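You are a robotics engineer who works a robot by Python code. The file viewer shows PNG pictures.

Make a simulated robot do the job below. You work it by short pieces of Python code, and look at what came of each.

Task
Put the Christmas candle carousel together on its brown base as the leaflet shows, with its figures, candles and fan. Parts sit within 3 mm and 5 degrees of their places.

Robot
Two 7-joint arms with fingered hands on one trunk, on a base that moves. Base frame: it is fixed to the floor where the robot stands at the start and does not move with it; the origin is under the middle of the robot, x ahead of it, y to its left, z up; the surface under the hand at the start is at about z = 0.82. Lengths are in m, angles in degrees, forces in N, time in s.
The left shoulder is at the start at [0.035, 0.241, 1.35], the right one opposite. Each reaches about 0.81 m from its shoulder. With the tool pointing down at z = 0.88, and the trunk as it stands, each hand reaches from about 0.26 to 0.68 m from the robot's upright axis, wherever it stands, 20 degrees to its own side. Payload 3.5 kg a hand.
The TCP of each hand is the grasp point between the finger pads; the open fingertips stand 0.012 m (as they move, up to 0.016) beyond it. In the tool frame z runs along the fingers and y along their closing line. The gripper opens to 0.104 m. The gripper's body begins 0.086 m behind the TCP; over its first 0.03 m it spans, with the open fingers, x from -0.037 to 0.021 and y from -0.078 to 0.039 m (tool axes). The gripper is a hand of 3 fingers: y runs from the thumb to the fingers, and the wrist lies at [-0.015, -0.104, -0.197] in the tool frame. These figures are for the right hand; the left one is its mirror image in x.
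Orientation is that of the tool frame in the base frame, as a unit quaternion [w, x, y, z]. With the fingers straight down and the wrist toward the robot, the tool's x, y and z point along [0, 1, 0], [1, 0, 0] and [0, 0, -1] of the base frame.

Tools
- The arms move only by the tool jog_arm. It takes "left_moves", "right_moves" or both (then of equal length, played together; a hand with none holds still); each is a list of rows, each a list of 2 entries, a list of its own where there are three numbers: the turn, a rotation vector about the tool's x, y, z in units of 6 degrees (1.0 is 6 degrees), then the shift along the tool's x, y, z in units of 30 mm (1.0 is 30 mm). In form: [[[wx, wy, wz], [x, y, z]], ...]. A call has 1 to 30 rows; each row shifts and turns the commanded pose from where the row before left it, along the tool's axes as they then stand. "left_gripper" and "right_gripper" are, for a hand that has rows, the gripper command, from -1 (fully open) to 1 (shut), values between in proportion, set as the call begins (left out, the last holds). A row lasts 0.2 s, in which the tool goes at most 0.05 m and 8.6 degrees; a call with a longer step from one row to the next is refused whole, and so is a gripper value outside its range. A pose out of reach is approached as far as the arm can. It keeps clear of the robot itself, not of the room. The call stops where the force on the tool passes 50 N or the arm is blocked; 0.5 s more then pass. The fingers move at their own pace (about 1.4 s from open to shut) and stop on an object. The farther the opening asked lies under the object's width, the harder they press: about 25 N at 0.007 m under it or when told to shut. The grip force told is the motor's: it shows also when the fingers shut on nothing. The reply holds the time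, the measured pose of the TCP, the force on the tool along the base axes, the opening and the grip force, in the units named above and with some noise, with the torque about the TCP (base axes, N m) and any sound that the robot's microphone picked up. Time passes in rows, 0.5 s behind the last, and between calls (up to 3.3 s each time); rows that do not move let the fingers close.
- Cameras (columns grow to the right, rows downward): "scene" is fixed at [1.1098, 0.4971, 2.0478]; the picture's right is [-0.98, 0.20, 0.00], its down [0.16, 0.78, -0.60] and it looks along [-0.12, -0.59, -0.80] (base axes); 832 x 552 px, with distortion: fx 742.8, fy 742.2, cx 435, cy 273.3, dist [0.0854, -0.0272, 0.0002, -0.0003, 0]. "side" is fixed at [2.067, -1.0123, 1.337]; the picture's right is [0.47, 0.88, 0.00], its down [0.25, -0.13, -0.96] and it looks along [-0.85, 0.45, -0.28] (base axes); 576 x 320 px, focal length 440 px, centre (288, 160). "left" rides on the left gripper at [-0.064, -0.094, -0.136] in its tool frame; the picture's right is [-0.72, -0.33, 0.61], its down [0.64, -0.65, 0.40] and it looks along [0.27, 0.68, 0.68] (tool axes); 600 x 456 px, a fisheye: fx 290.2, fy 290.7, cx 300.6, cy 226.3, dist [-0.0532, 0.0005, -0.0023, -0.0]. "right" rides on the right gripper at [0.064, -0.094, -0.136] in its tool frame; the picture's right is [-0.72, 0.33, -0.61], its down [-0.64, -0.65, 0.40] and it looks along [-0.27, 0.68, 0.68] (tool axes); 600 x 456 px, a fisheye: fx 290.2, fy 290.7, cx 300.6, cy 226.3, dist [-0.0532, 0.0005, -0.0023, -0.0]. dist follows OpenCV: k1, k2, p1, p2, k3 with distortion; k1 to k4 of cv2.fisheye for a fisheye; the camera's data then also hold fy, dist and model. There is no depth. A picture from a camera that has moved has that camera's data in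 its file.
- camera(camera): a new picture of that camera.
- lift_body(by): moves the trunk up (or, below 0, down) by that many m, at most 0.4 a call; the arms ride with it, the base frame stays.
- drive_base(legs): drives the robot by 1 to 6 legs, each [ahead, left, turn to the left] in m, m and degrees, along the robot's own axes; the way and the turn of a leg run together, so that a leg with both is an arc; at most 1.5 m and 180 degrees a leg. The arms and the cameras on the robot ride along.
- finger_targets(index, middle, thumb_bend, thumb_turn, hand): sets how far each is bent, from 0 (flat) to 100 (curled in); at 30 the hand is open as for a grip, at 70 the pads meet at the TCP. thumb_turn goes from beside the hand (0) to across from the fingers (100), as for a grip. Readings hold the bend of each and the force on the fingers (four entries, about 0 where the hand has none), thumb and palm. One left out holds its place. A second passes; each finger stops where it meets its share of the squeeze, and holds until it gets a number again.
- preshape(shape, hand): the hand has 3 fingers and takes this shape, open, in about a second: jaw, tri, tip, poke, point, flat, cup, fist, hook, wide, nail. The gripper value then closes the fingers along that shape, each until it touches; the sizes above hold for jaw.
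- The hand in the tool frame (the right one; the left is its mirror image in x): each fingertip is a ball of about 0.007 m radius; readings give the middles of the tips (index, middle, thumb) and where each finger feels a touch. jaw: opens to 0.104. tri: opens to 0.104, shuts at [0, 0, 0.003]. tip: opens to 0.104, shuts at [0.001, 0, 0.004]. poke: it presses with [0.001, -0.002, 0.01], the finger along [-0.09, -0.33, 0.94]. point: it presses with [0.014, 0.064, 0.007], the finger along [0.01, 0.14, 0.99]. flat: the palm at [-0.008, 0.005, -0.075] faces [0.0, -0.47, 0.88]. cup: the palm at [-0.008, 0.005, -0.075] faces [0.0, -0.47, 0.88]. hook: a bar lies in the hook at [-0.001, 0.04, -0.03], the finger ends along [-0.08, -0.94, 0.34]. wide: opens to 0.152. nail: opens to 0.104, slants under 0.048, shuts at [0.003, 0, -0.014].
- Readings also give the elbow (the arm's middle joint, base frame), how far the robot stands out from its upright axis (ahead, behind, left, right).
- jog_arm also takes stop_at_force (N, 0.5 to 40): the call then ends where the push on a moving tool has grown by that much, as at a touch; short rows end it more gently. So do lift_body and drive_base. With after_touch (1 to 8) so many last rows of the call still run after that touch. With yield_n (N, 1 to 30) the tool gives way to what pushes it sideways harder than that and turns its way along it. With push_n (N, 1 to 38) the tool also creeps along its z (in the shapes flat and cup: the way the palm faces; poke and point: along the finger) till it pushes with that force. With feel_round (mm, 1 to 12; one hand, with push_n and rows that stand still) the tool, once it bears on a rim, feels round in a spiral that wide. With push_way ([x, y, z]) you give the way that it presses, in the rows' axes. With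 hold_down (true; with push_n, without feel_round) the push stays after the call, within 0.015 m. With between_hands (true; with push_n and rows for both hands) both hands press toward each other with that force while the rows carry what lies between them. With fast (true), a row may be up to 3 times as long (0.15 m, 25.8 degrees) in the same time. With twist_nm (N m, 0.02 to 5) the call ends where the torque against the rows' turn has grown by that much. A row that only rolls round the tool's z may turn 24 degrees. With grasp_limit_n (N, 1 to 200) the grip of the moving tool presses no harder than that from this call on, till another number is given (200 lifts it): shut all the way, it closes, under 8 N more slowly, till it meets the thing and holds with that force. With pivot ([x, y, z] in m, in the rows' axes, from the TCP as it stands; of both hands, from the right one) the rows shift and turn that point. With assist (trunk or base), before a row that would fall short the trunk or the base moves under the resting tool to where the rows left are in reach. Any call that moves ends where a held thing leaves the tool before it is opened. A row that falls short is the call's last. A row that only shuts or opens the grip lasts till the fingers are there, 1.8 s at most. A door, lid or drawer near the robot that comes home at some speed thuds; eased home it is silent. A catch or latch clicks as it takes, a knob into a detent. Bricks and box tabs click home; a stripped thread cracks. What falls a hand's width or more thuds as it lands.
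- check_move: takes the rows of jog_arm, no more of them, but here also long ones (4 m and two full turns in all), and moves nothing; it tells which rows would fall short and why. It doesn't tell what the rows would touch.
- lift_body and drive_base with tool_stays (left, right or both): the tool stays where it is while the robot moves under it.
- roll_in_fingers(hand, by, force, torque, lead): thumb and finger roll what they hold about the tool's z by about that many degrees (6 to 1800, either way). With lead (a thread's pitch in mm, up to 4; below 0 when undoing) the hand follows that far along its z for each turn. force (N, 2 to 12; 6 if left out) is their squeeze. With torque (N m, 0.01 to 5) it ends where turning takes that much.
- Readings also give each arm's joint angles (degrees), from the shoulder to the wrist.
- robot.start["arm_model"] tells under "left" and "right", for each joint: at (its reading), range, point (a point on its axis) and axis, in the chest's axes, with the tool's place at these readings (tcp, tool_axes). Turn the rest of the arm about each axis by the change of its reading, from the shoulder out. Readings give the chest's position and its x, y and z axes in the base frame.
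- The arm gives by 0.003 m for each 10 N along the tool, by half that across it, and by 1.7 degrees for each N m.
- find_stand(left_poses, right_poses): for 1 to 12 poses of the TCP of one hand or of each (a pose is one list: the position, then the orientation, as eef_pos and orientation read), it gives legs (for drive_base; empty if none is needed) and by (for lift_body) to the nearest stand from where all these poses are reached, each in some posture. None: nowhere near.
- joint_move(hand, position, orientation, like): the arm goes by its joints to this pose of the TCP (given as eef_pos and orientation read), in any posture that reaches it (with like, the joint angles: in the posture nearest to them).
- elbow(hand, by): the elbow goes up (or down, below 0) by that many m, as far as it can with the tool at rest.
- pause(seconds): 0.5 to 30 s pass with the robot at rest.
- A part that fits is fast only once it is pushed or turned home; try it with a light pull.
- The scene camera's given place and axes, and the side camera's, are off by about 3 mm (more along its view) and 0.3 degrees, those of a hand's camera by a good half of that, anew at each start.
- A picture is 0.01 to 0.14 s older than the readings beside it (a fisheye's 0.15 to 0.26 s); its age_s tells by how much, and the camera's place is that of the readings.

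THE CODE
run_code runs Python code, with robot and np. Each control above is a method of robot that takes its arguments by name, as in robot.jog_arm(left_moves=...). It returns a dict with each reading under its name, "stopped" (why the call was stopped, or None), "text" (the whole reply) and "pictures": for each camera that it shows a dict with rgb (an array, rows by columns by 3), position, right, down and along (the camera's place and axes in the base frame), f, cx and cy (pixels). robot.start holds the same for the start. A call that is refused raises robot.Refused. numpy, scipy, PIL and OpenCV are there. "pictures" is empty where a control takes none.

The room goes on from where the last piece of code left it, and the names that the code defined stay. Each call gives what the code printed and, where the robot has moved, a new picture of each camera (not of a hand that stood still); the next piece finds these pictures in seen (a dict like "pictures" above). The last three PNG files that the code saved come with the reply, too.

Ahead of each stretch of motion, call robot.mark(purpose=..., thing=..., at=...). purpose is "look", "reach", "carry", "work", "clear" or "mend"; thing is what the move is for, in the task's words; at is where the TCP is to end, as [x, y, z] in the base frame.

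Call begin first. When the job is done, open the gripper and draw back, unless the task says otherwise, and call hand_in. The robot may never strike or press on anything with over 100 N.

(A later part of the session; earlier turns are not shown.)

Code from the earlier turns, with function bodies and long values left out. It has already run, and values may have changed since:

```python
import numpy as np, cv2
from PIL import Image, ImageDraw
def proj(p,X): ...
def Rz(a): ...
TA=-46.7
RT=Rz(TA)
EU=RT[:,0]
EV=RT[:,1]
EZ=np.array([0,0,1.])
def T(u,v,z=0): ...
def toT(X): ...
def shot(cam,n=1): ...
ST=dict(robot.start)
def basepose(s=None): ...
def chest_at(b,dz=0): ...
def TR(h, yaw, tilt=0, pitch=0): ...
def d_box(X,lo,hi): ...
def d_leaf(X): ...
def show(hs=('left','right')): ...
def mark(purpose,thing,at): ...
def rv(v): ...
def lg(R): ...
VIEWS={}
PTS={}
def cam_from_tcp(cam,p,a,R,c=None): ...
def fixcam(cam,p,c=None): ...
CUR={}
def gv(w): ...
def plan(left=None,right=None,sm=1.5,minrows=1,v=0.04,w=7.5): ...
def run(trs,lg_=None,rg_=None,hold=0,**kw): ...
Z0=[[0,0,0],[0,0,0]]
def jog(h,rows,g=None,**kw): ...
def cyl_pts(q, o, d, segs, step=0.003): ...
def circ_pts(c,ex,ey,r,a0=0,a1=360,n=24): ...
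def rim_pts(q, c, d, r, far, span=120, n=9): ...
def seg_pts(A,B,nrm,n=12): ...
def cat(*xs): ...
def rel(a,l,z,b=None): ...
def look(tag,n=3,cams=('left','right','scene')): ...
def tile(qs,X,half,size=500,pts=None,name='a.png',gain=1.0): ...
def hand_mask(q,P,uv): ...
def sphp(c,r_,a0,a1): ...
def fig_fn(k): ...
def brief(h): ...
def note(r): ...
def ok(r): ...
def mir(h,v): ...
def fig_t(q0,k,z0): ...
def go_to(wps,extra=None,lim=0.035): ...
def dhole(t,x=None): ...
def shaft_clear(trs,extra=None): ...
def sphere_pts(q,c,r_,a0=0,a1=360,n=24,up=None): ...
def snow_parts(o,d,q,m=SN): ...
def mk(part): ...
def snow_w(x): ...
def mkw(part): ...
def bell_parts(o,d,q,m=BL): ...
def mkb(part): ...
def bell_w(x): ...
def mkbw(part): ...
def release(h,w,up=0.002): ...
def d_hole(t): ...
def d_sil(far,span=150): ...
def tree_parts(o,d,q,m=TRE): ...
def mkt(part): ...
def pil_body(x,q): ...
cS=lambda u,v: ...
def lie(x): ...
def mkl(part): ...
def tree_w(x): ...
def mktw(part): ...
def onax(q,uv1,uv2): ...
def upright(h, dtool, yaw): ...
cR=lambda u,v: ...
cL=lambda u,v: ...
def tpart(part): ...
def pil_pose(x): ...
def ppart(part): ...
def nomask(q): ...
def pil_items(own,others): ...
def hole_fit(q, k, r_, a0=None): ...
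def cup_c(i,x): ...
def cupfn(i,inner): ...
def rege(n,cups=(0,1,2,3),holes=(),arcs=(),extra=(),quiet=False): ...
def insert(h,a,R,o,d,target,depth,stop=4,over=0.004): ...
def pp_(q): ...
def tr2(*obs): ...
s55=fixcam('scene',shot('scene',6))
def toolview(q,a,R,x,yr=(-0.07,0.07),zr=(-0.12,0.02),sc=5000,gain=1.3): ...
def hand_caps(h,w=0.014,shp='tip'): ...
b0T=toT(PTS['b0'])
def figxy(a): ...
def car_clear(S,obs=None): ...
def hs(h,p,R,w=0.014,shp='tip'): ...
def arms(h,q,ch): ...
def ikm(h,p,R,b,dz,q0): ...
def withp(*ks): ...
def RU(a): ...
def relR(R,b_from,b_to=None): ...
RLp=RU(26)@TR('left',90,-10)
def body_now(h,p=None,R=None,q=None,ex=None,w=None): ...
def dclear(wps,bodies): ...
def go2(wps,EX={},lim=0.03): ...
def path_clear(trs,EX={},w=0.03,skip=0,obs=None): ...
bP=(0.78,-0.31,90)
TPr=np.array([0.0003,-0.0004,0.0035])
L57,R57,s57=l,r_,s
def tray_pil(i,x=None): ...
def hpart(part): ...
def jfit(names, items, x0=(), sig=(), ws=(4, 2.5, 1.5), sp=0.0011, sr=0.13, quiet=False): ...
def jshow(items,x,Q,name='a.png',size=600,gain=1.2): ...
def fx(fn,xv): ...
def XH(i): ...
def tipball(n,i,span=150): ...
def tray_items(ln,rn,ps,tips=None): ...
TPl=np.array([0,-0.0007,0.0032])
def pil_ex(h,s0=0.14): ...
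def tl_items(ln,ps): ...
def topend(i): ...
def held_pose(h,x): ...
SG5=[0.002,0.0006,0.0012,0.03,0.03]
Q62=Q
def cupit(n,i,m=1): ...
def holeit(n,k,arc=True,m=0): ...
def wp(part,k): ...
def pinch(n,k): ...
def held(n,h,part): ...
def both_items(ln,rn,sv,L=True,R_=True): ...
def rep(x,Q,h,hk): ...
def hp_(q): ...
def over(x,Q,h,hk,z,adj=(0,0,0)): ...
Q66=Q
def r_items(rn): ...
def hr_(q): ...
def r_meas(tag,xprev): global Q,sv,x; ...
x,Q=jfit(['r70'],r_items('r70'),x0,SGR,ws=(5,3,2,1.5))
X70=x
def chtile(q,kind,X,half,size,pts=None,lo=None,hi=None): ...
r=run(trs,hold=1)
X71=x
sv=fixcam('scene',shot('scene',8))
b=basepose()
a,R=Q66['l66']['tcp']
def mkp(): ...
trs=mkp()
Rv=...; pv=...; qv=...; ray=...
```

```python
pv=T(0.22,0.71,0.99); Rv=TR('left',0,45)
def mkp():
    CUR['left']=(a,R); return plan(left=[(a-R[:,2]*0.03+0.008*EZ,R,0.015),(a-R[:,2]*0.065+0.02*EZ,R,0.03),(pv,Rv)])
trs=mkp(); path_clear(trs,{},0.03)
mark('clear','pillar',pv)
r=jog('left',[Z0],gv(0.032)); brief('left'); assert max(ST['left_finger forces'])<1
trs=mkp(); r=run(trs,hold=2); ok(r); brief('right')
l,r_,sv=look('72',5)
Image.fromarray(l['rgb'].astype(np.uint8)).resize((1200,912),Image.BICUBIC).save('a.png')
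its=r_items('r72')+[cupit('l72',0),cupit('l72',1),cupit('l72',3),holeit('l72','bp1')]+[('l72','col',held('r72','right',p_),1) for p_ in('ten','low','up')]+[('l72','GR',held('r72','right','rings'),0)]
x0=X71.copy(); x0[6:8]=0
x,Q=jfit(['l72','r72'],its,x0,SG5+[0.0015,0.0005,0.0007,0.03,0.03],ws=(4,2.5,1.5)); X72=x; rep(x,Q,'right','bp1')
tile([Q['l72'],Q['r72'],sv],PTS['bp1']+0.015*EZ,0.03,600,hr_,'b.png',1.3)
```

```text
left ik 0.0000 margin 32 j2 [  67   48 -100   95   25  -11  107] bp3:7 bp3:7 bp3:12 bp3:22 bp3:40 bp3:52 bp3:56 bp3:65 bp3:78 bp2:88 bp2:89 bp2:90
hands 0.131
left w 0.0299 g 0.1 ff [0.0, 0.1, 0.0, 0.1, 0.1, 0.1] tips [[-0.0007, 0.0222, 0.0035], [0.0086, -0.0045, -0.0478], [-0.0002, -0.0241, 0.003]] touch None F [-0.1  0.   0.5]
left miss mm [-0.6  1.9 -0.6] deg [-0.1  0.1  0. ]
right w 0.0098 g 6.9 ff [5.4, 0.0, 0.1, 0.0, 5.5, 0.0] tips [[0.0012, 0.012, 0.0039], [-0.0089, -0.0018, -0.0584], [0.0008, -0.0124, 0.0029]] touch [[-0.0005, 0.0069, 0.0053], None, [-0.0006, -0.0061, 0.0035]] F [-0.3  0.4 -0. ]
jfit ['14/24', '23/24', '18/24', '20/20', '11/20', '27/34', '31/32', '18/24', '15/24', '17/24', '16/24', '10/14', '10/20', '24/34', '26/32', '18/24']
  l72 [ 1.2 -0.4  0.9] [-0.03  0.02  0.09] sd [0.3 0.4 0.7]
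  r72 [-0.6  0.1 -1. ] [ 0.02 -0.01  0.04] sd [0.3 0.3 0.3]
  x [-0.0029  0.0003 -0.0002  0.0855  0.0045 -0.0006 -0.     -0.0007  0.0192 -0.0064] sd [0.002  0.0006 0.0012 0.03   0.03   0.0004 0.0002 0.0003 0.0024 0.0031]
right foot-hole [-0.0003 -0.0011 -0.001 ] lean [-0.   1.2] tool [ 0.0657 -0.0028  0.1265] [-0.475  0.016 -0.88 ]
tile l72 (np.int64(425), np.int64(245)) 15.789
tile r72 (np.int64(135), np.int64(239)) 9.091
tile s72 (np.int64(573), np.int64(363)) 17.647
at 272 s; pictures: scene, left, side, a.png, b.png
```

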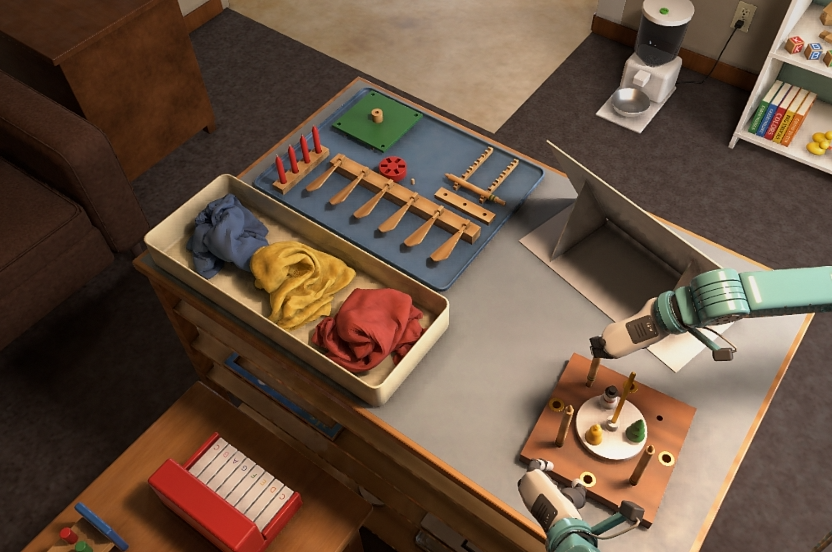

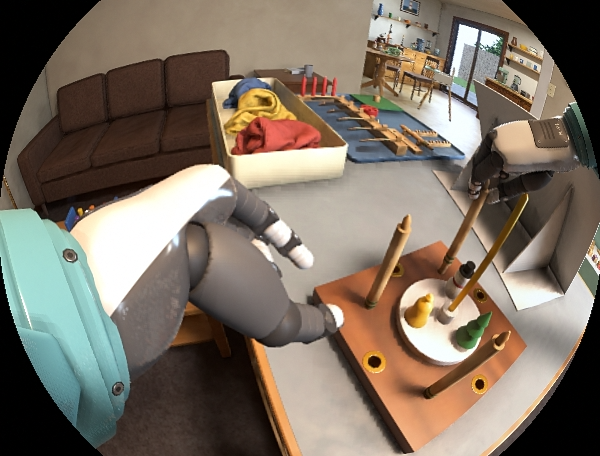

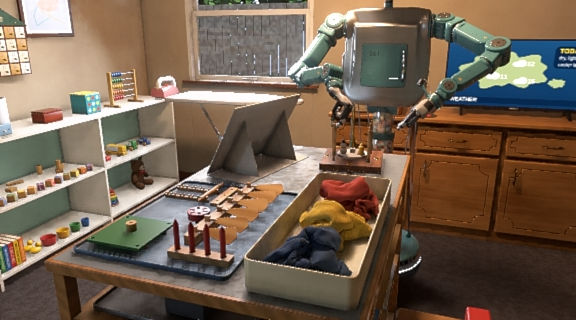

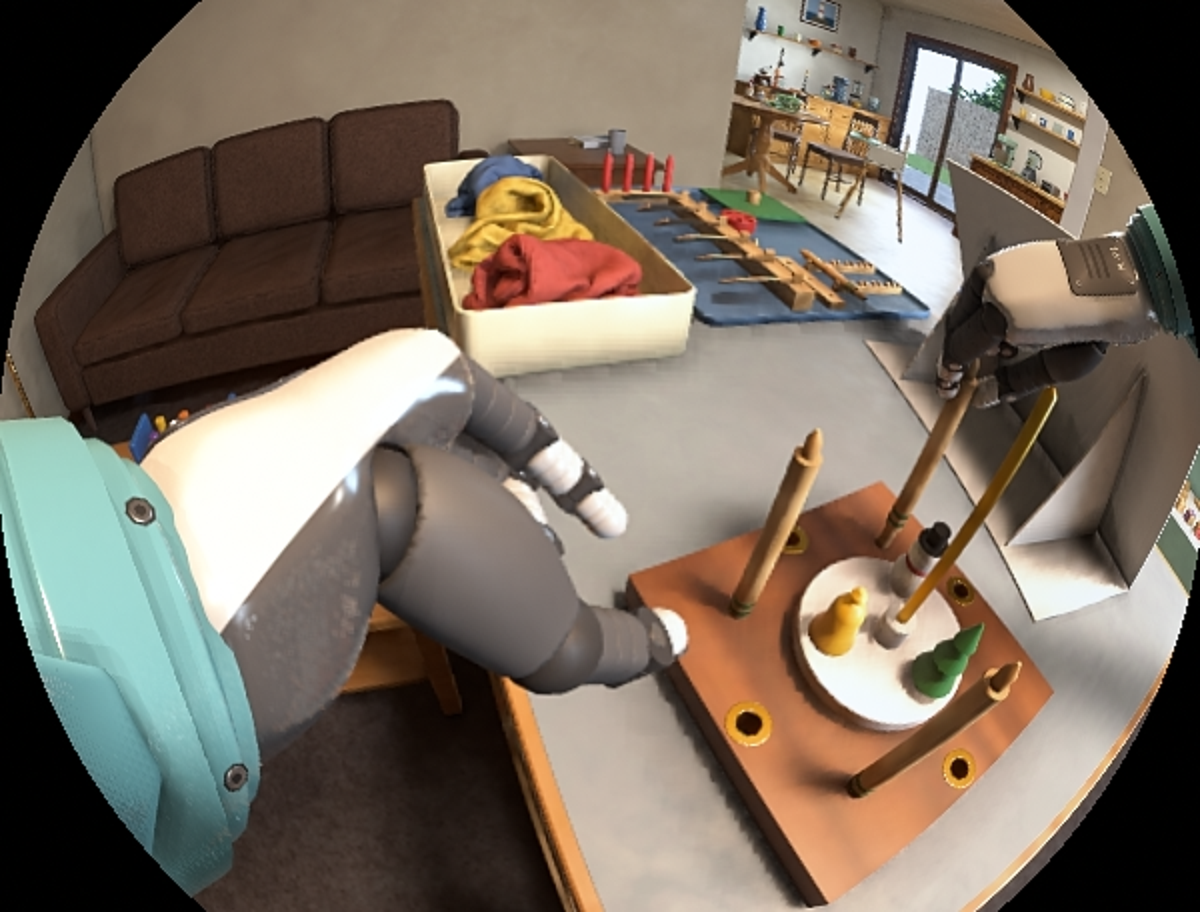

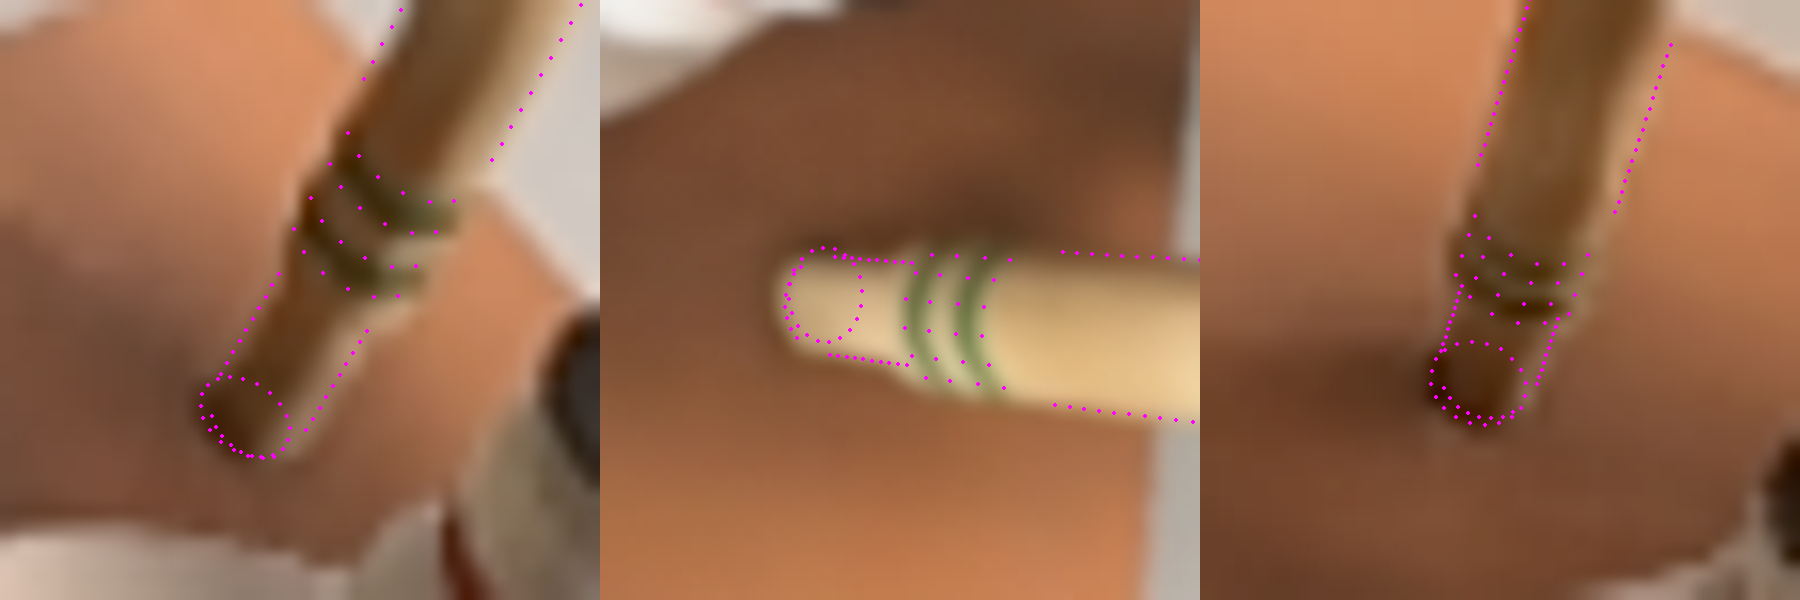

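```python
a,R=Q['r72']['tcp']; CUR['right']=(a,R); p0=a+0.0001*EU+0.0010*EV
mark('carry','pillar',a-0.022*EZ)
trs=plan(right=[(p0+0.0002*EZ,R,0.001),(p0-0.003*EZ,R,0.001),(p0-0.0245*EZ,R,0.004)],sm=0.7); r=run(trs,hold=1,stop_at_force=1.8); brief('right')
l,r_,sv=look('73',4)
its=r_items('r73')+[cupit('l73',0),cupit('l73',1),cupit('l73',3)]+[('l73','col',held('r73','right',p_),1) for p_ in('ten','low','up')]+[('l73','GR',held('r73','right','rings'),0)]
x0=X72.copy(); x0[6:8]=0
x,Q=jfit(['l73','r73'],its,x0,SG5+[0.0015,0.0005,0.0007,0.03,0.03],ws=(4,2.5,1.5)); X73=x; rep(x,Q,'right','bp1')
tile([Q['l73'],Q['r73'],sv],PTS['bp1']+0.015*EZ,0.03,600,hr_,'b.png',1.3)
```

```text
right miss mm [ 0.8 -0.1  4.2] deg [-0.1  0.1  0. ]
STOPPED stopped in row 12 (right hand): the force on the tool changed by as much as was asked; the
right w 0.0112 g 8.1 ff [7.5, 0.0, 0.0, 0.1, 7.6, 0.0] tips [[0.0002, 0.0104, 0.0036], [-0.0089, -0.0018, -0.0584], [0.0002, -0.0126, 0.0019]] touch [[-0.0005, 0.0075, 0.0036], None, [-0.0009, -0.0072, 0.0024]] F [ 0.4 -0.8 -0.4]
jfit ['13/24', '24/24', '20/24', '20/20', '3/20', '30/34', '31/32', '18/24', '16/24', '19/24', '18/24', '9/20', '20/34', '21/32', '11/24']
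  l73 [ 1.  -0.5 -0. ] [0.   0.15 0.1 ] sd [0.3 0.4 0.7]
  r73 [-0.1 -0.1 -0.6] [0.03 0.02 0.02] sd [0.2 0.2 0.3]
  x [-0.0029  0.0003 -0.0002  0.0855  0.0045 -0.0005  0.0001 -0.0015  0.0208 -0.0004] sd [0.002  0.0006 0.0012 0.03   0.03   0.0004 0.0002 0.0003 0.0026 0.0035]
right foot-hole [ 0.001  -0.0007 -0.0226] lean [-0.2  1.5] tool [ 0.0643 -0.0029  0.1273] [-0.47   0.018 -0.882]
tile l73 (np.int64(425), np.int64(244)) 15.789
tile r73 (np.int64(148), np.int64(241)) 8.571
tile s73 (np.int64(573), np.int64(363)) 17.647
at 275 s; pictures: scene, right, side, b.png
```

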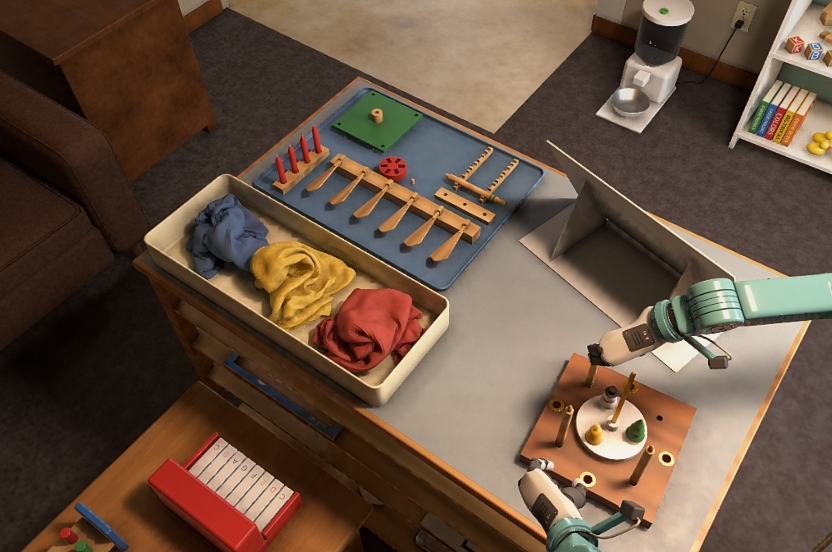

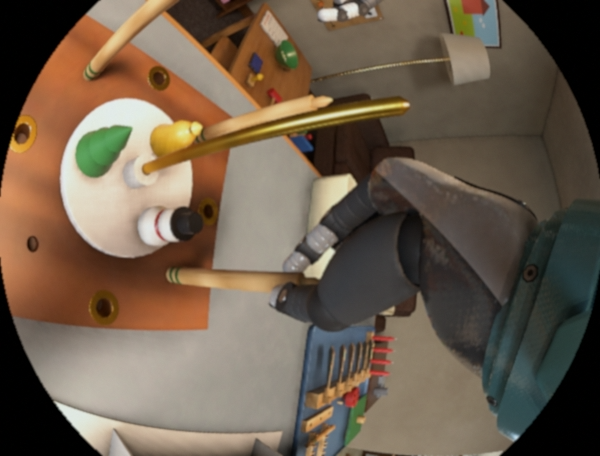

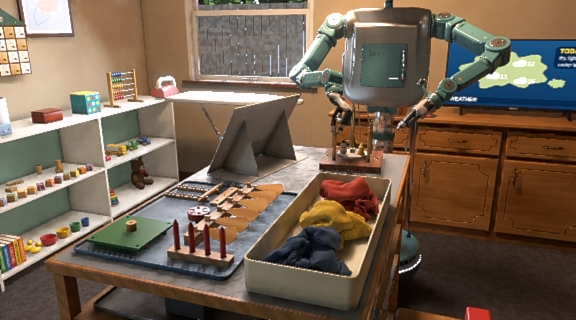

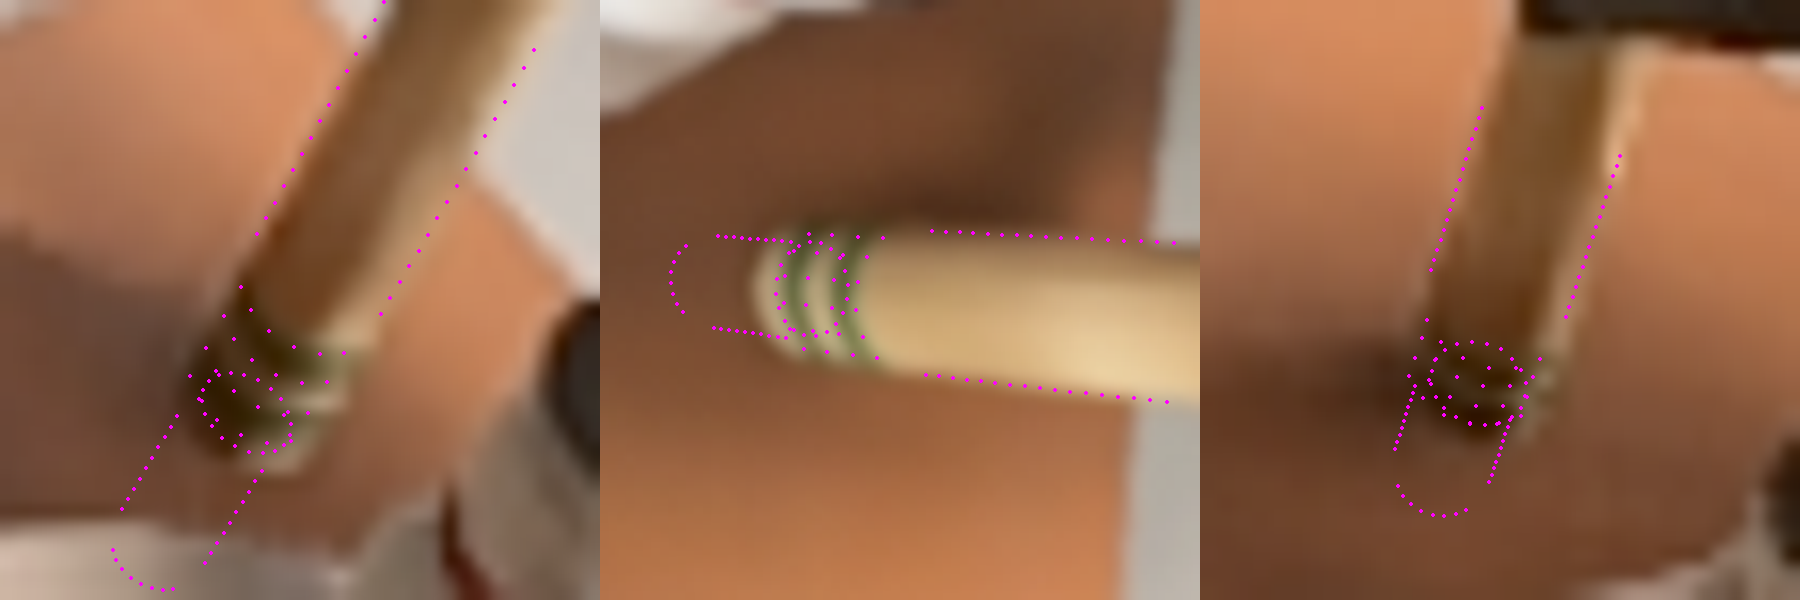

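```python
Q73=Q
print({k:toT(PTS[k]).round(4) for k in PTS if k[0] in 'rh'})
R60=Q62['r62']; L62=Q62['l62']
tile([R60,L62,L57,R57],T(1.034,0.1216,0.85),0.13,450,np.array([PTS[k] for k in PTS if k[0]=='r']),'a.png',1.3)
tile([R60,L62,s55],T(1.034,0.1216,0.855),0.03,600,np.array([PTS['r0']]),'b.png',1.3)
```

```text
{'r0': array([1.0337, 0.1216, 0.8657]), 'r135': array([0.9669, 0.1879, 0.8437]), 'r225': array([0.9675, 0.0552, 0.843 ]), 'h90': array([0.897 , 0.2584, 0.8605]), 'h30': array([0.9147, 0.25  , 0.86  ]), 'h330': array([0.915 , 0.2305, 0.86  ]), 'h270': array([0.8989, 0.2197, 0.86  ]), 'h210': array([0.8814, 0.2288, 0.8596]), 'h150': array([0.8804, 0.248 , 0.8603]), 'r45': array([1.0993, 0.1873, 0.8437]), 'r315': array([1.0992, 0.0551, 0.8433])}
tile r62 (np.int64(105), np.int64(210)) 2.228
tile l62 (np.int64(328), np.int64(316)) 3.689
tile l57 (np.int64(535), np.int64(35)) 3.879
tile r57 (np.int64(-1970), np.int64(-2308)) 0.087
tile r62 (np.int64(184), np.int64(287)) 12.0
tile l62 (np.int64(377), np.int64(361)) 21.429
tile s55 (np.int64(365), np.int64(103)) 25.0
at 275 s; pictures: a.png, b.png
```

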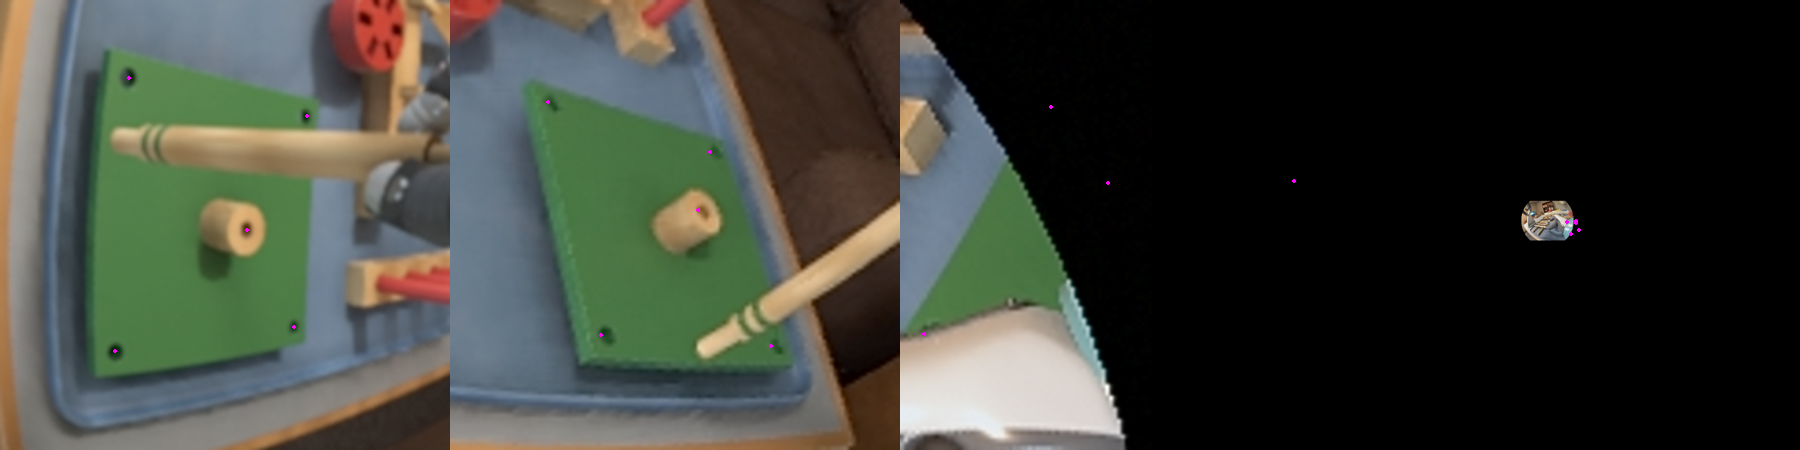

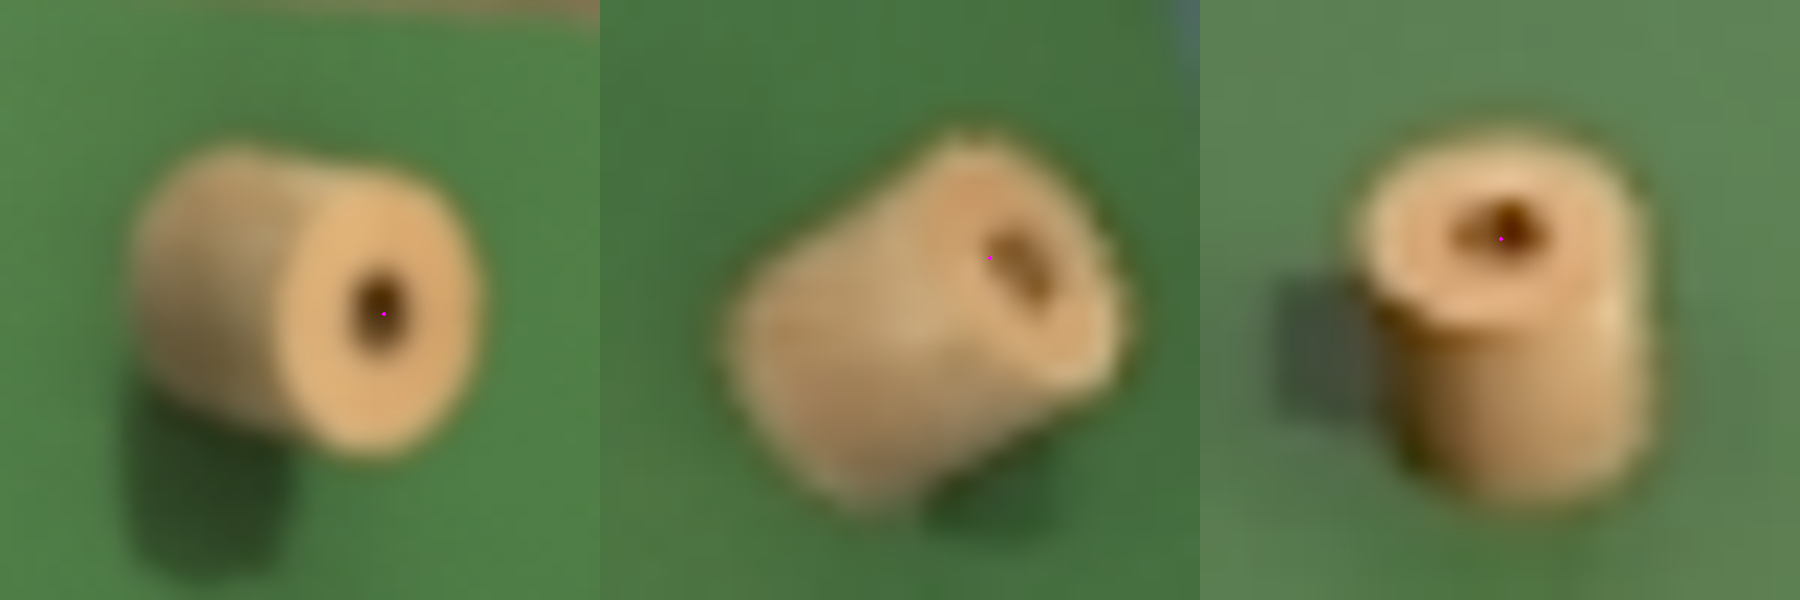

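```python
RF=dict(hw=0.0785,ho=0.0663,hr=0.0042,kr=0.014,kh=0.0225,br=0.0037,th=0.007)
def roof_pts(part,c,Rm,q,D=None):
    D=RF if D is None else D; ex,ey,ez=Rm.T; k=int(part[-1]) if part[-1].isdigit() else 0
    e1=[ex,ey,-ex,-ey][k]; e2=np.cross(ez,e1)
    if part[:4]=='hole': return circ_pts(c+D['ho']*(e1+e2),ex,ey,D['hr'],0,360,14)
    if part[:4]=='edge':   # outline edge: top edge on far sides, bottom edge on near sides (seen from above)
        near=(q['position']-c-D['hw']*e1)@e1>0; above=(q['position']-c)@ez>0; z=-D['th']*(near==above)
        return seg_pts(c+D['hw']*e1-0.07*e2+z*ez,c+D['hw']*e1+0.07*e2+z*ez,e1,24)
    if part=='knob': return cat(cyl_pts(q,c,ez,[(0.003,D['kh']-0.002,D['kr'],D['kr'])],0.002),rim_pts(q,c+D['kh']*ez,ez,D['kr'],True,150,12),rim_pts(q,c,ez,D['kr'],False,150,12))
    if part=='bore': return circ_pts(c+D['kh']*ez,ex,ey,D['br'],0,360,14)
def rf_tray(part,free=True):
    def fn(x,q,Q):
        D=dict(zip(RF,x[4:11])) if free else RF; return roof_pts(part,T(*x[:3]),Rz(TA+np.degrees(x[3])),q,D)
    return fn
its=[]
for n in('r62','l62','r60',s55):
    w_=1 if isinstance(n,str) else 0.6
    its+=[(n,'GB',rf_tray('edge%d'%k),1 if isinstance(n,str) else 0,w_) for k in range(4)]+[(n,'-G',rf_tray('hole%d'%k),0,w_) for k in range(4)]+[(n,'RG',rf_tray('knob'),0,w_),(n,'-L',rf_tray('bore'),0,w_)]
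x,Q=jfit(['r62','l62','r60'],its,[1.0335,0.1214,0.8435,0,*RF.values()],[.002,.002,.002,.02,.002,.001,.001,.002,.002,.001,.002],ws=(4,2.5,1.5)); jshow(its,x,Q,size=450); XRF=x[:4]; print(dict(zip(RF,x[4:].round(4))))
```

```text
jfit ['24/24', '20/24', '24/24', '23/24', '11/14', '14/14', '14/14', '14/14', '42/42', '14/14', '22/24', '24/24', '24/24', '22/24', '14/14', '14/14', '14/14', '14/14', '42/42', '14/14', '24/24', '20/24', '24/24', '24/24', '13/14', '14/14', '14/14', '14/14', '42/42', '14/14', '24/24', '1/24', '24/24', '24/24', '14/14', '14/14', '14/14', '14/14', '41/42', '14/14']
  r62 [-0.2  0.4 -0.8] [-0.07 -0.09  0.07] sd [0.4 0.6 0.6]
  l62 [ 0.5 -0.1  0. ] [-0.05  0.21  0.09] sd [0.8 0.7 0.8]
  r60 [-0.4  0.4 -0.7] [-0.14 -0.1   0.08] sd [0.4 0.6 0.6]
  x [1.0335 0.1207 0.8441 0.0006 0.0778 0.066  0.0041 0.0132 0.0223 0.0037 0.0067] sd [0.0004 0.0004 0.0005 0.0016 0.0002 0.0001 0.0001 0.0001 0.0002 0.0001 0.0002]
{'hw': np.float64(0.0778), 'ho': np.float64(0.066), 'hr': np.float64(0.0041), 'kr': np.float64(0.0132), 'kh': np.float64(0.0223), 'br': np.float64(0.0037), 'th': np.float64(0.0067)}
at 275 s; pictures: a.png
```

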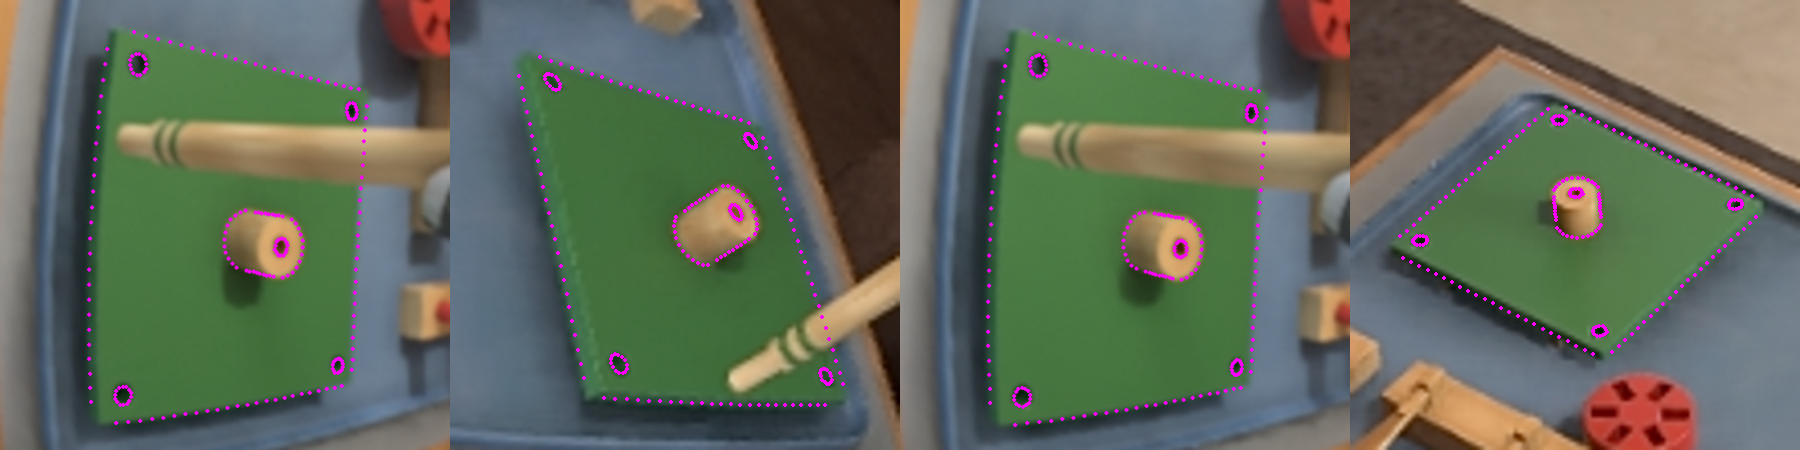

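```python
RF=dict(hw=0.0778,ho=0.066,hr=0.0042,kr=0.013,kh=0.0222,br=0.0037,th=0.0064); XRF=np.array([1.0335,0.1209,0.8439,0.0006])
RRp2=RU(3)@TR('right',90,60); dR=RRp2.T@EU
for bu in(0.86,0.9,0.94):
    bb=(bu,-0.31,90)
    q,e,m,j=ikm('right',T(0.717,0.178,0.844),RRp2,bb,0,np.array([5,13,-26,88,80,-23,-11.])); print(bu,'R pillar %.4f'%e,q.round().astype(int),'m %.0f j%d'%(m,j))
    for yw,tl in((90,30),(70,30),(45,30)):
        q,e,m,j=ikm('left',T(1.0335,0.121,0.86),TR('left',yw,tl),bb,0,np.array([10,0,-40,100,0,-60,30.])); print('    L roof',yw,tl,'%.4f'%e,q.round().astype(int),'m %.0f j%d'%(m,j))
for yw,tl in((90,30),(70,30),(45,30),(70,40)):
    for z in(1.09,0.995):
        q,e,m,j=ikm('left',T(*b0T[:2],z),TR('left',yw-84.5,tl),(-0.275,0.57,0),0,np.array([10,10,-40,120,0,-80,30.])); print('place',yw,tl,z,'%.4f'%e,q.round().astype(int),'m %.0f j%d'%(m,j))
OBST=withp('bp3','bp1')
for yw in(45,60,75,90):
    R=upright('right',dR,yw); p=PTS['bp4']+0.059*EZ; q,e,m,j=ikm('right',p,R,(-0.275,0.57,0),0,np.array([24,37,-48,132,13,-74,-9.])); S_all=np.vstack([hs('right',p,R,0.03),arms('right',q,chest_at((-0.275,0.57,0),0))]); c=car_clear(S_all); c['leaf']=min(d_leaf(x_[:3])-x_[3] for x_ in S_all); kk=min(c,key=c.get)
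    print('bp4',yw,'%.4f'%e,q.round().astype(int),'m %.0f j%d'%(m,j),kk,round(c[kk],3))
S_=hs('right',T(0.717,0.178,0.8442)-RRp2@TPr,RRp2,0.018); Xs=(S_[:,:3]-T(0,0,0))@RT
print('support clearance',min(d_box(x_,[0.755,0.0,0.82],[0.765,0.2,0.847])-r_ for x_,r_ in zip(Xs,S_[:,3])),'own top',min(np.hypot(np.linalg.norm(x_[1:]-[0.178,0.8442]),max(0,x_[0]-0.79))-r_-0.007 for x_,r_ in zip(Xs[12:24].tolist()+Xs[36:].tolist(),np.r_[S_[12:24,3],S_[36:,3]]) for x_ in [np.array(x_)]))
```

```text
0.86 R pillar 0.0015 [ 35 -21   0  13 108 -26 -73] m 2 j2
    L roof 90 30 0.0000 [ 15 -21 -34  60 -17 -37  54] m 2 j2
    L roof 70 30 0.0000 [ 25 -16 -38  54  18 -37  22] m 7 j2
    L roof 45 30 0.0001 [ 41 -23 -22  24  45 -44 -31] m 0 j2
0.9 R pillar 0.0149 [ 41 -19 -84  11  40  18  77] m 4 j2
    L roof 90 30 0.0000 [ 12 -16 -33  69 -11 -40  47] m 7 j2
    L roof 70 30 0.0000 [ 22  -9 -38  64  22 -41  20] m 14 j2
    L roof 45 30 0.0001 [ 33 -16 -25  42  45 -52 -27] m 7 j2
0.94 R pillar 0.0311 [ 41 -23 -85  12  54  15  63] m 0 j2
    L roof 90 30 0.0000 [ 10 -10 -32  77  -4 -42  43] m 13 j2
    L roof 70 30 0.0000 [ 20  -3 -37  71  26 -43  18] m 20 j2
    L roof 45 30 0.0000 [ 30 -10 -25  51  47 -56 -26] m 13 j2
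place 90 30 1.09 0.0000 [ 25  -9 -28 109   1 -86  47] m 14 j2
place 90 30 0.995 0.0000 [ 17  -5 -29  99   1 -69  46] m 18 j2
place 70 30 1.09 0.0000 [ 31  -3 -25 102  24 -84  31] m 20 j2
place 70 30 0.995 0.0000 [ 24   0 -28  93  25 -68  26] m 23 j2
place 45 30 1.09 0.0000 [ 40  -3 -21  86  45 -88   5] m 20 j2
place 45 30 0.995 0.0000 [ 34  -2 -23  77  45 -75  -5] m 21 j2
place 70 40 1.09 0.0000 [ 28  -2 -21 101  33 -79  30] m 21 j2
place 70 40 0.995 0.0000 [ 22   1 -23  91  35 -63  22] m 24 j2
bp4 45 0.0000 [ 15  24 -52 110  -8 -65   5] m 34 j4 tree 0.008
bp4 60 0.0000 [ 17  31 -52 111   5 -54  -8] m 33 j4 tree 0.011
bp4 75 0.0000 [ 23  38 -56 109  23 -44 -23] m 35 j4 tree 0.019
bp4 90 0.0000 [ 28  42 -60 105  47 -38 -49] m 39 j4 tree 0.024
support clearance -0.0022816865384796417 own top -0.0034488958920153483
at 275 s; pictures: none, as the robot has not moved
```

```python
RRp2=RU(6)@TR('right',90,60); RLr=TR('left',80,30); bP1=(1.0,-0.31,90); bP2=(0.76,-0.29,90)
for tag,h,p,R,bb,q0 in(('pillar','right',T(0.7745,0.178,0.844),RRp2,bP2,[5,13,-26,88,60,-23,11.]),('roof','left',T(1.0335,0.121,0.86),RLr,bP1,[10,0,-40,90,0,-40,30.])):
    q,e,m,j=ikm(h,p,R,bb,0,np.array(q0)); print(tag,'%.4f'%e,q.round().astype(int),'m %.0f j%d'%(m,j))
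a,R=Q73['r73']['tcp']; pl,pr=rel(0.39,0.08,1.0),rel(0.39,-0.17,1.02); Rr=relR(RRp2,bP); Rl=relR(RLr,bP)
def mkp():
    CUR['right']=(a,R); return plan(right=[(a+0.035*EZ-0.004*EV,R,0.015),(T(0.22,0.43,1.03),rv(lg(Rr@R.T)*0.1)@R,0.03),(pr,Rr)],left=[(T(0.14,0.70,1.02),Rl,0.02),(pl,Rl,0.02)])
trs=mkp(); path_clear(trs,{},0.03)
c=dclear([(-0.2,-0.41,90),bP1],{h:body_now(h,*trs[h][-1],w=0.04) for h in trs}); print(c)
```

```text
pillar 0.0000 [ 12  -1  -9  56  90 -36 -38] m 22 j2
roof 0.0000 [ 13   4 -35  82  20 -43  30] m 27 j2
left ik 0.0000 margin 22 j4 [  72   51 -107  122   18  -38  105] bp2:91 bp2:91 bp2:92 bp2:93 bp2:94 bp2:96 bp2:99 bp2:101 bp3:100 bp3:99 bp3:99 bp3:99 bp3:96 bp3:91 bp3:86 bp3:80 bp3:75 bp3:70 bp3:66 bp3:65
right ik 0.0000 margin 30 j4 [-11  40  -9 113  87 -32  11] bp1:5 bp1:5 bp1:6 bp1:7 bp1:12 bp1:30 bp1:49 bp1:57 bp1:63 leaf:58 leaf:50 leaf:42 leaf:35 leaf:31 leaf:28 leaf:29 leaf:28 leaf:29 leaf:32 leaf:33
hands 0.168
{'base': 0.031, 'lleaf': 0.054, 'lcar': 0.061, 'rleaf': 0.033}
at 275 s; pictures: none, as the robot has not moved
```

```python
pl,pr=rel(0.38,0.12,1.0),rel(0.38,-0.13,1.02)
trs=mkp(); path_clear(trs,{},0.03)
mark('clear','pillar',pr)
r=jog('right',[Z0],gv(0.03)); brief('right'); assert max(ST['right_finger forces'])<1
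trs=mkp(); r=run(trs,gv(0.042),gv(0.02),hold=2); ok(r); show()
l,r_,s74=look('74',3)
mark('reach','roof',T(1.0335,0.121,0.86))
r=go2([(-0.2,-0.41,90),bP1]); show()
```

```text
left ik 0.0000 margin 19 j4 [  72   59 -108  125   18  -33  102] bp2:91 bp2:91 bp2:92 bp2:93 bp2:95 bp2:97 bp2:99 bp3:101 bp3:100 bp3:99 bp3:99 bp3:98 bp3:96 bp3:96 bp3:96 bp3:98 bp3:99 bp3:102 bp3:104 bp3:105
right ik 0.0000 margin 27 j4 [-11  36 -13 117  73 -31  21] bp1:5 bp1:5 bp1:6 bp1:7 bp1:12 bp1:30 bp1:49 shaft:55 shaft:56 shaft:57 shaft:58 leaf:54 leaf:50 leaf:48 leaf:48 leaf:51 leaf:57 leaf:64 leaf:69 leaf:71
hands 0.168
right w 0.029 g 0.0 ff [0.0, 0.0, 0.0, 0.0, 0.1, 0.0] tips [[0.0003, 0.0224, 0.0047], [-0.0073, -0.0037, -0.0476], [-0.0009, -0.0227, 0.0027]] touch None F [-0.   0.1  0.2]
left miss mm [0.5 1.2 0.4] deg [ 0.1 -0.1  0.4]
right miss mm [ 1.1 -2.6 -0.4] deg [-0.1 -0.   0.2]
t 280.8 stop None base [-0.281  0.59   0.9  ] chest z 1.3514
left [0.0978 0.7172 1.0004] y [ 0.988 -0.152  0.001] z [-0.075 -0.492 -0.867] w 0.0391 g 0.0 F [-0.   0.1 -1.5] q [  71   59 -107  124   18  -33  102]
right [0.1023 0.4634 1.0196] y [0.994 0.019 0.105] z [ 0.037  0.866 -0.498] w 0.0174 g 0.1 F [-1.1  0.5  0.9] q [-10  38 -14 117  74 -30  21]
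{'base': 0.031, 'lleaf': 0.057, 'rleaf': 0.069, 'rcar': 0.095}
{'cut short': 'leg 1'}
base [ 1.01  -0.323 89.2  ]
t 292.1 stop None base [ 1.01  -0.323 89.2  ] chest z 1.3527
left [0.8923 0.0576 1.0012] y [ 0.183  0.983 -0.   ] z [ 0.491 -0.092 -0.866] w 0.0391 g 0.0 F [-0.9 -0.8  0.3] q [  71   59 -107  124   18  -33  102]
right [1.1427 0.0535 1.0205] y [0.013 0.994 0.106] z [-0.863  0.064 -0.501] w 0.0174 g 0.0 F [-0.7 -1.4 -0.5] q [-10  37 -14 117  74 -30  21]
at 292 s; pictures: scene, right, left, side
```

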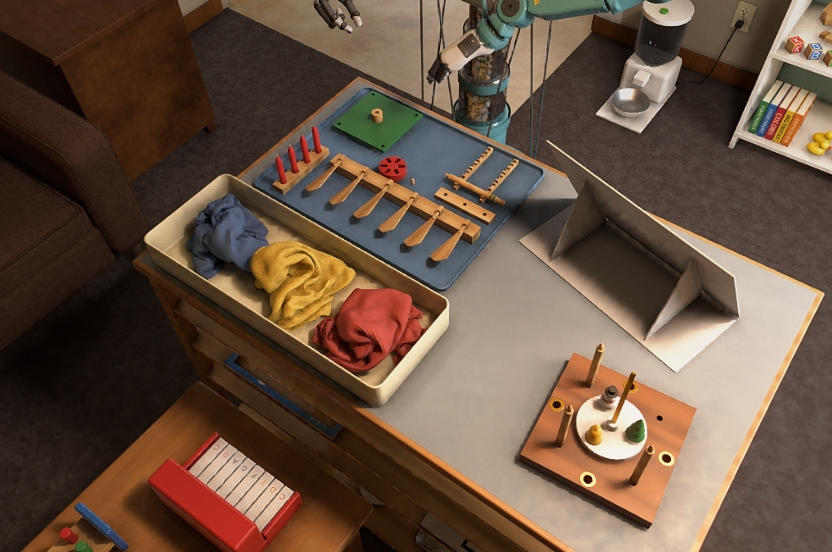

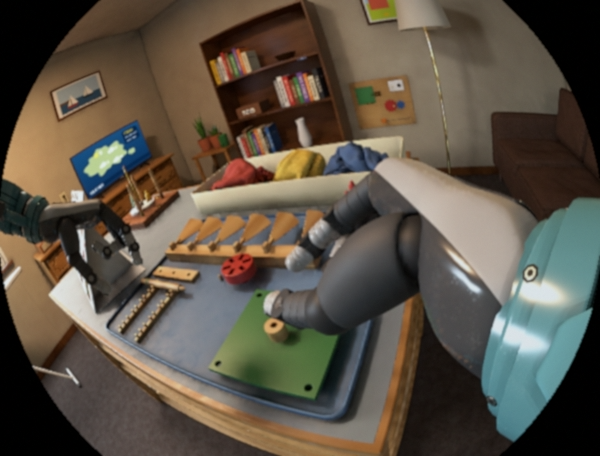

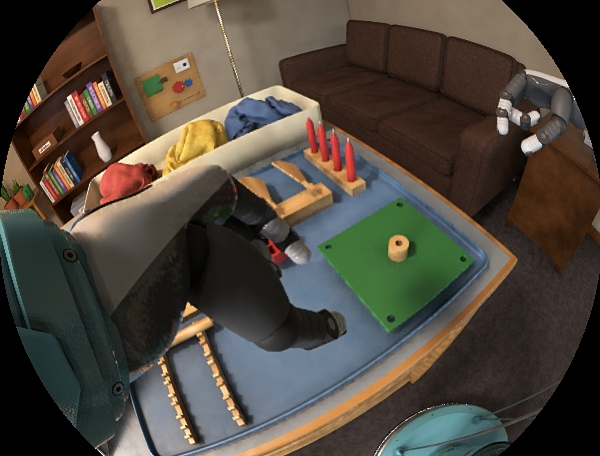

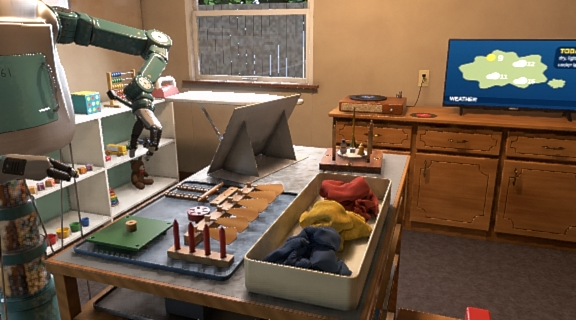

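```python
KC=T(*XRF[:3])+0.0135*EZ; gL=KC-RLr@TPl
trs=plan(left=[(gL-RLr[:,2]*0.05,RLr),(gL-RLr[:,2]*0.015,RLr,0.02),(gL,RLr,0.008)]); path_clear(trs,{},0.04)
r=run(trs,hold=2); ok(r); brief('left')
l,r_,s=look('75',3)
def rf_fixed(part): return lambda x,q,Q:roof_pts(part,T(*XRF[:3]),Rz(TA+np.degrees(XRF[3])),q)
its=[]
for n in('l75','r75'): its+=[(n,'GB',rf_fixed('edge%d'%k),1) for k in range(4)]+[(n,'-G',rf_fixed('hole%d'%k),1) for k in range(4)]+[(n,'RG',rf_fixed('knob'),1),(n,'-L',rf_fixed('bore'),1)]
x,Q=jfit(['l75','r75'],its,ws=(5,3,2,1.5)); jshow(its,x,Q,size=700)
a,R=Q['l75']['tcp']; tp_=np.array(ST['left_fingertips']); print('pinch - knob',((a+R@((tp_[0]+tp_[2])/2)-KC)@RT).round(4))
```

```text
left ik 0.0000 margin 20 j4 [  54   22 -101   80    8  -27  108] table:170 table:163 table:143 table:122 table:100 table:79 table:61 table:46 table:37 table:31 table:29
hands 0.11
left miss mm [ 0.5 -0.9  0.8] deg [-0.1  0.  -0.2]
left w 0.0391 g 0.1 ff [0.0, 0.1, 0.1, 0.1, 0.0, 0.0] tips [[0.0005, 0.0285, 0.0037], [0.0087, -0.0041, -0.0476], [0.0006, -0.0289, 0.003]] touch None F [-0.4 -0.2  0.1]
jfit ['24/24', '10/24', '13/24', '24/24', '12/14', '0/14', '0/14', '4/14', '26/42', '1/14', '9/24', '0/24', '19/24', '24/24', '0/14', '1/14', '11/14', '14/14', '29/42', '14/14']
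  l75 [-1.9  2.  -1.5] [-0.07  0.   -0.06] sd [0.1 0.1 0.1]
  r75 [1.  0.2 0.6] [ 0.07 -0.09 -0.02] sd [0.4 0.4 0.6]
pinch - knob [-0.002   0.0017 -0.0018]
at 295 s; pictures: scene, left, side, a.png
```

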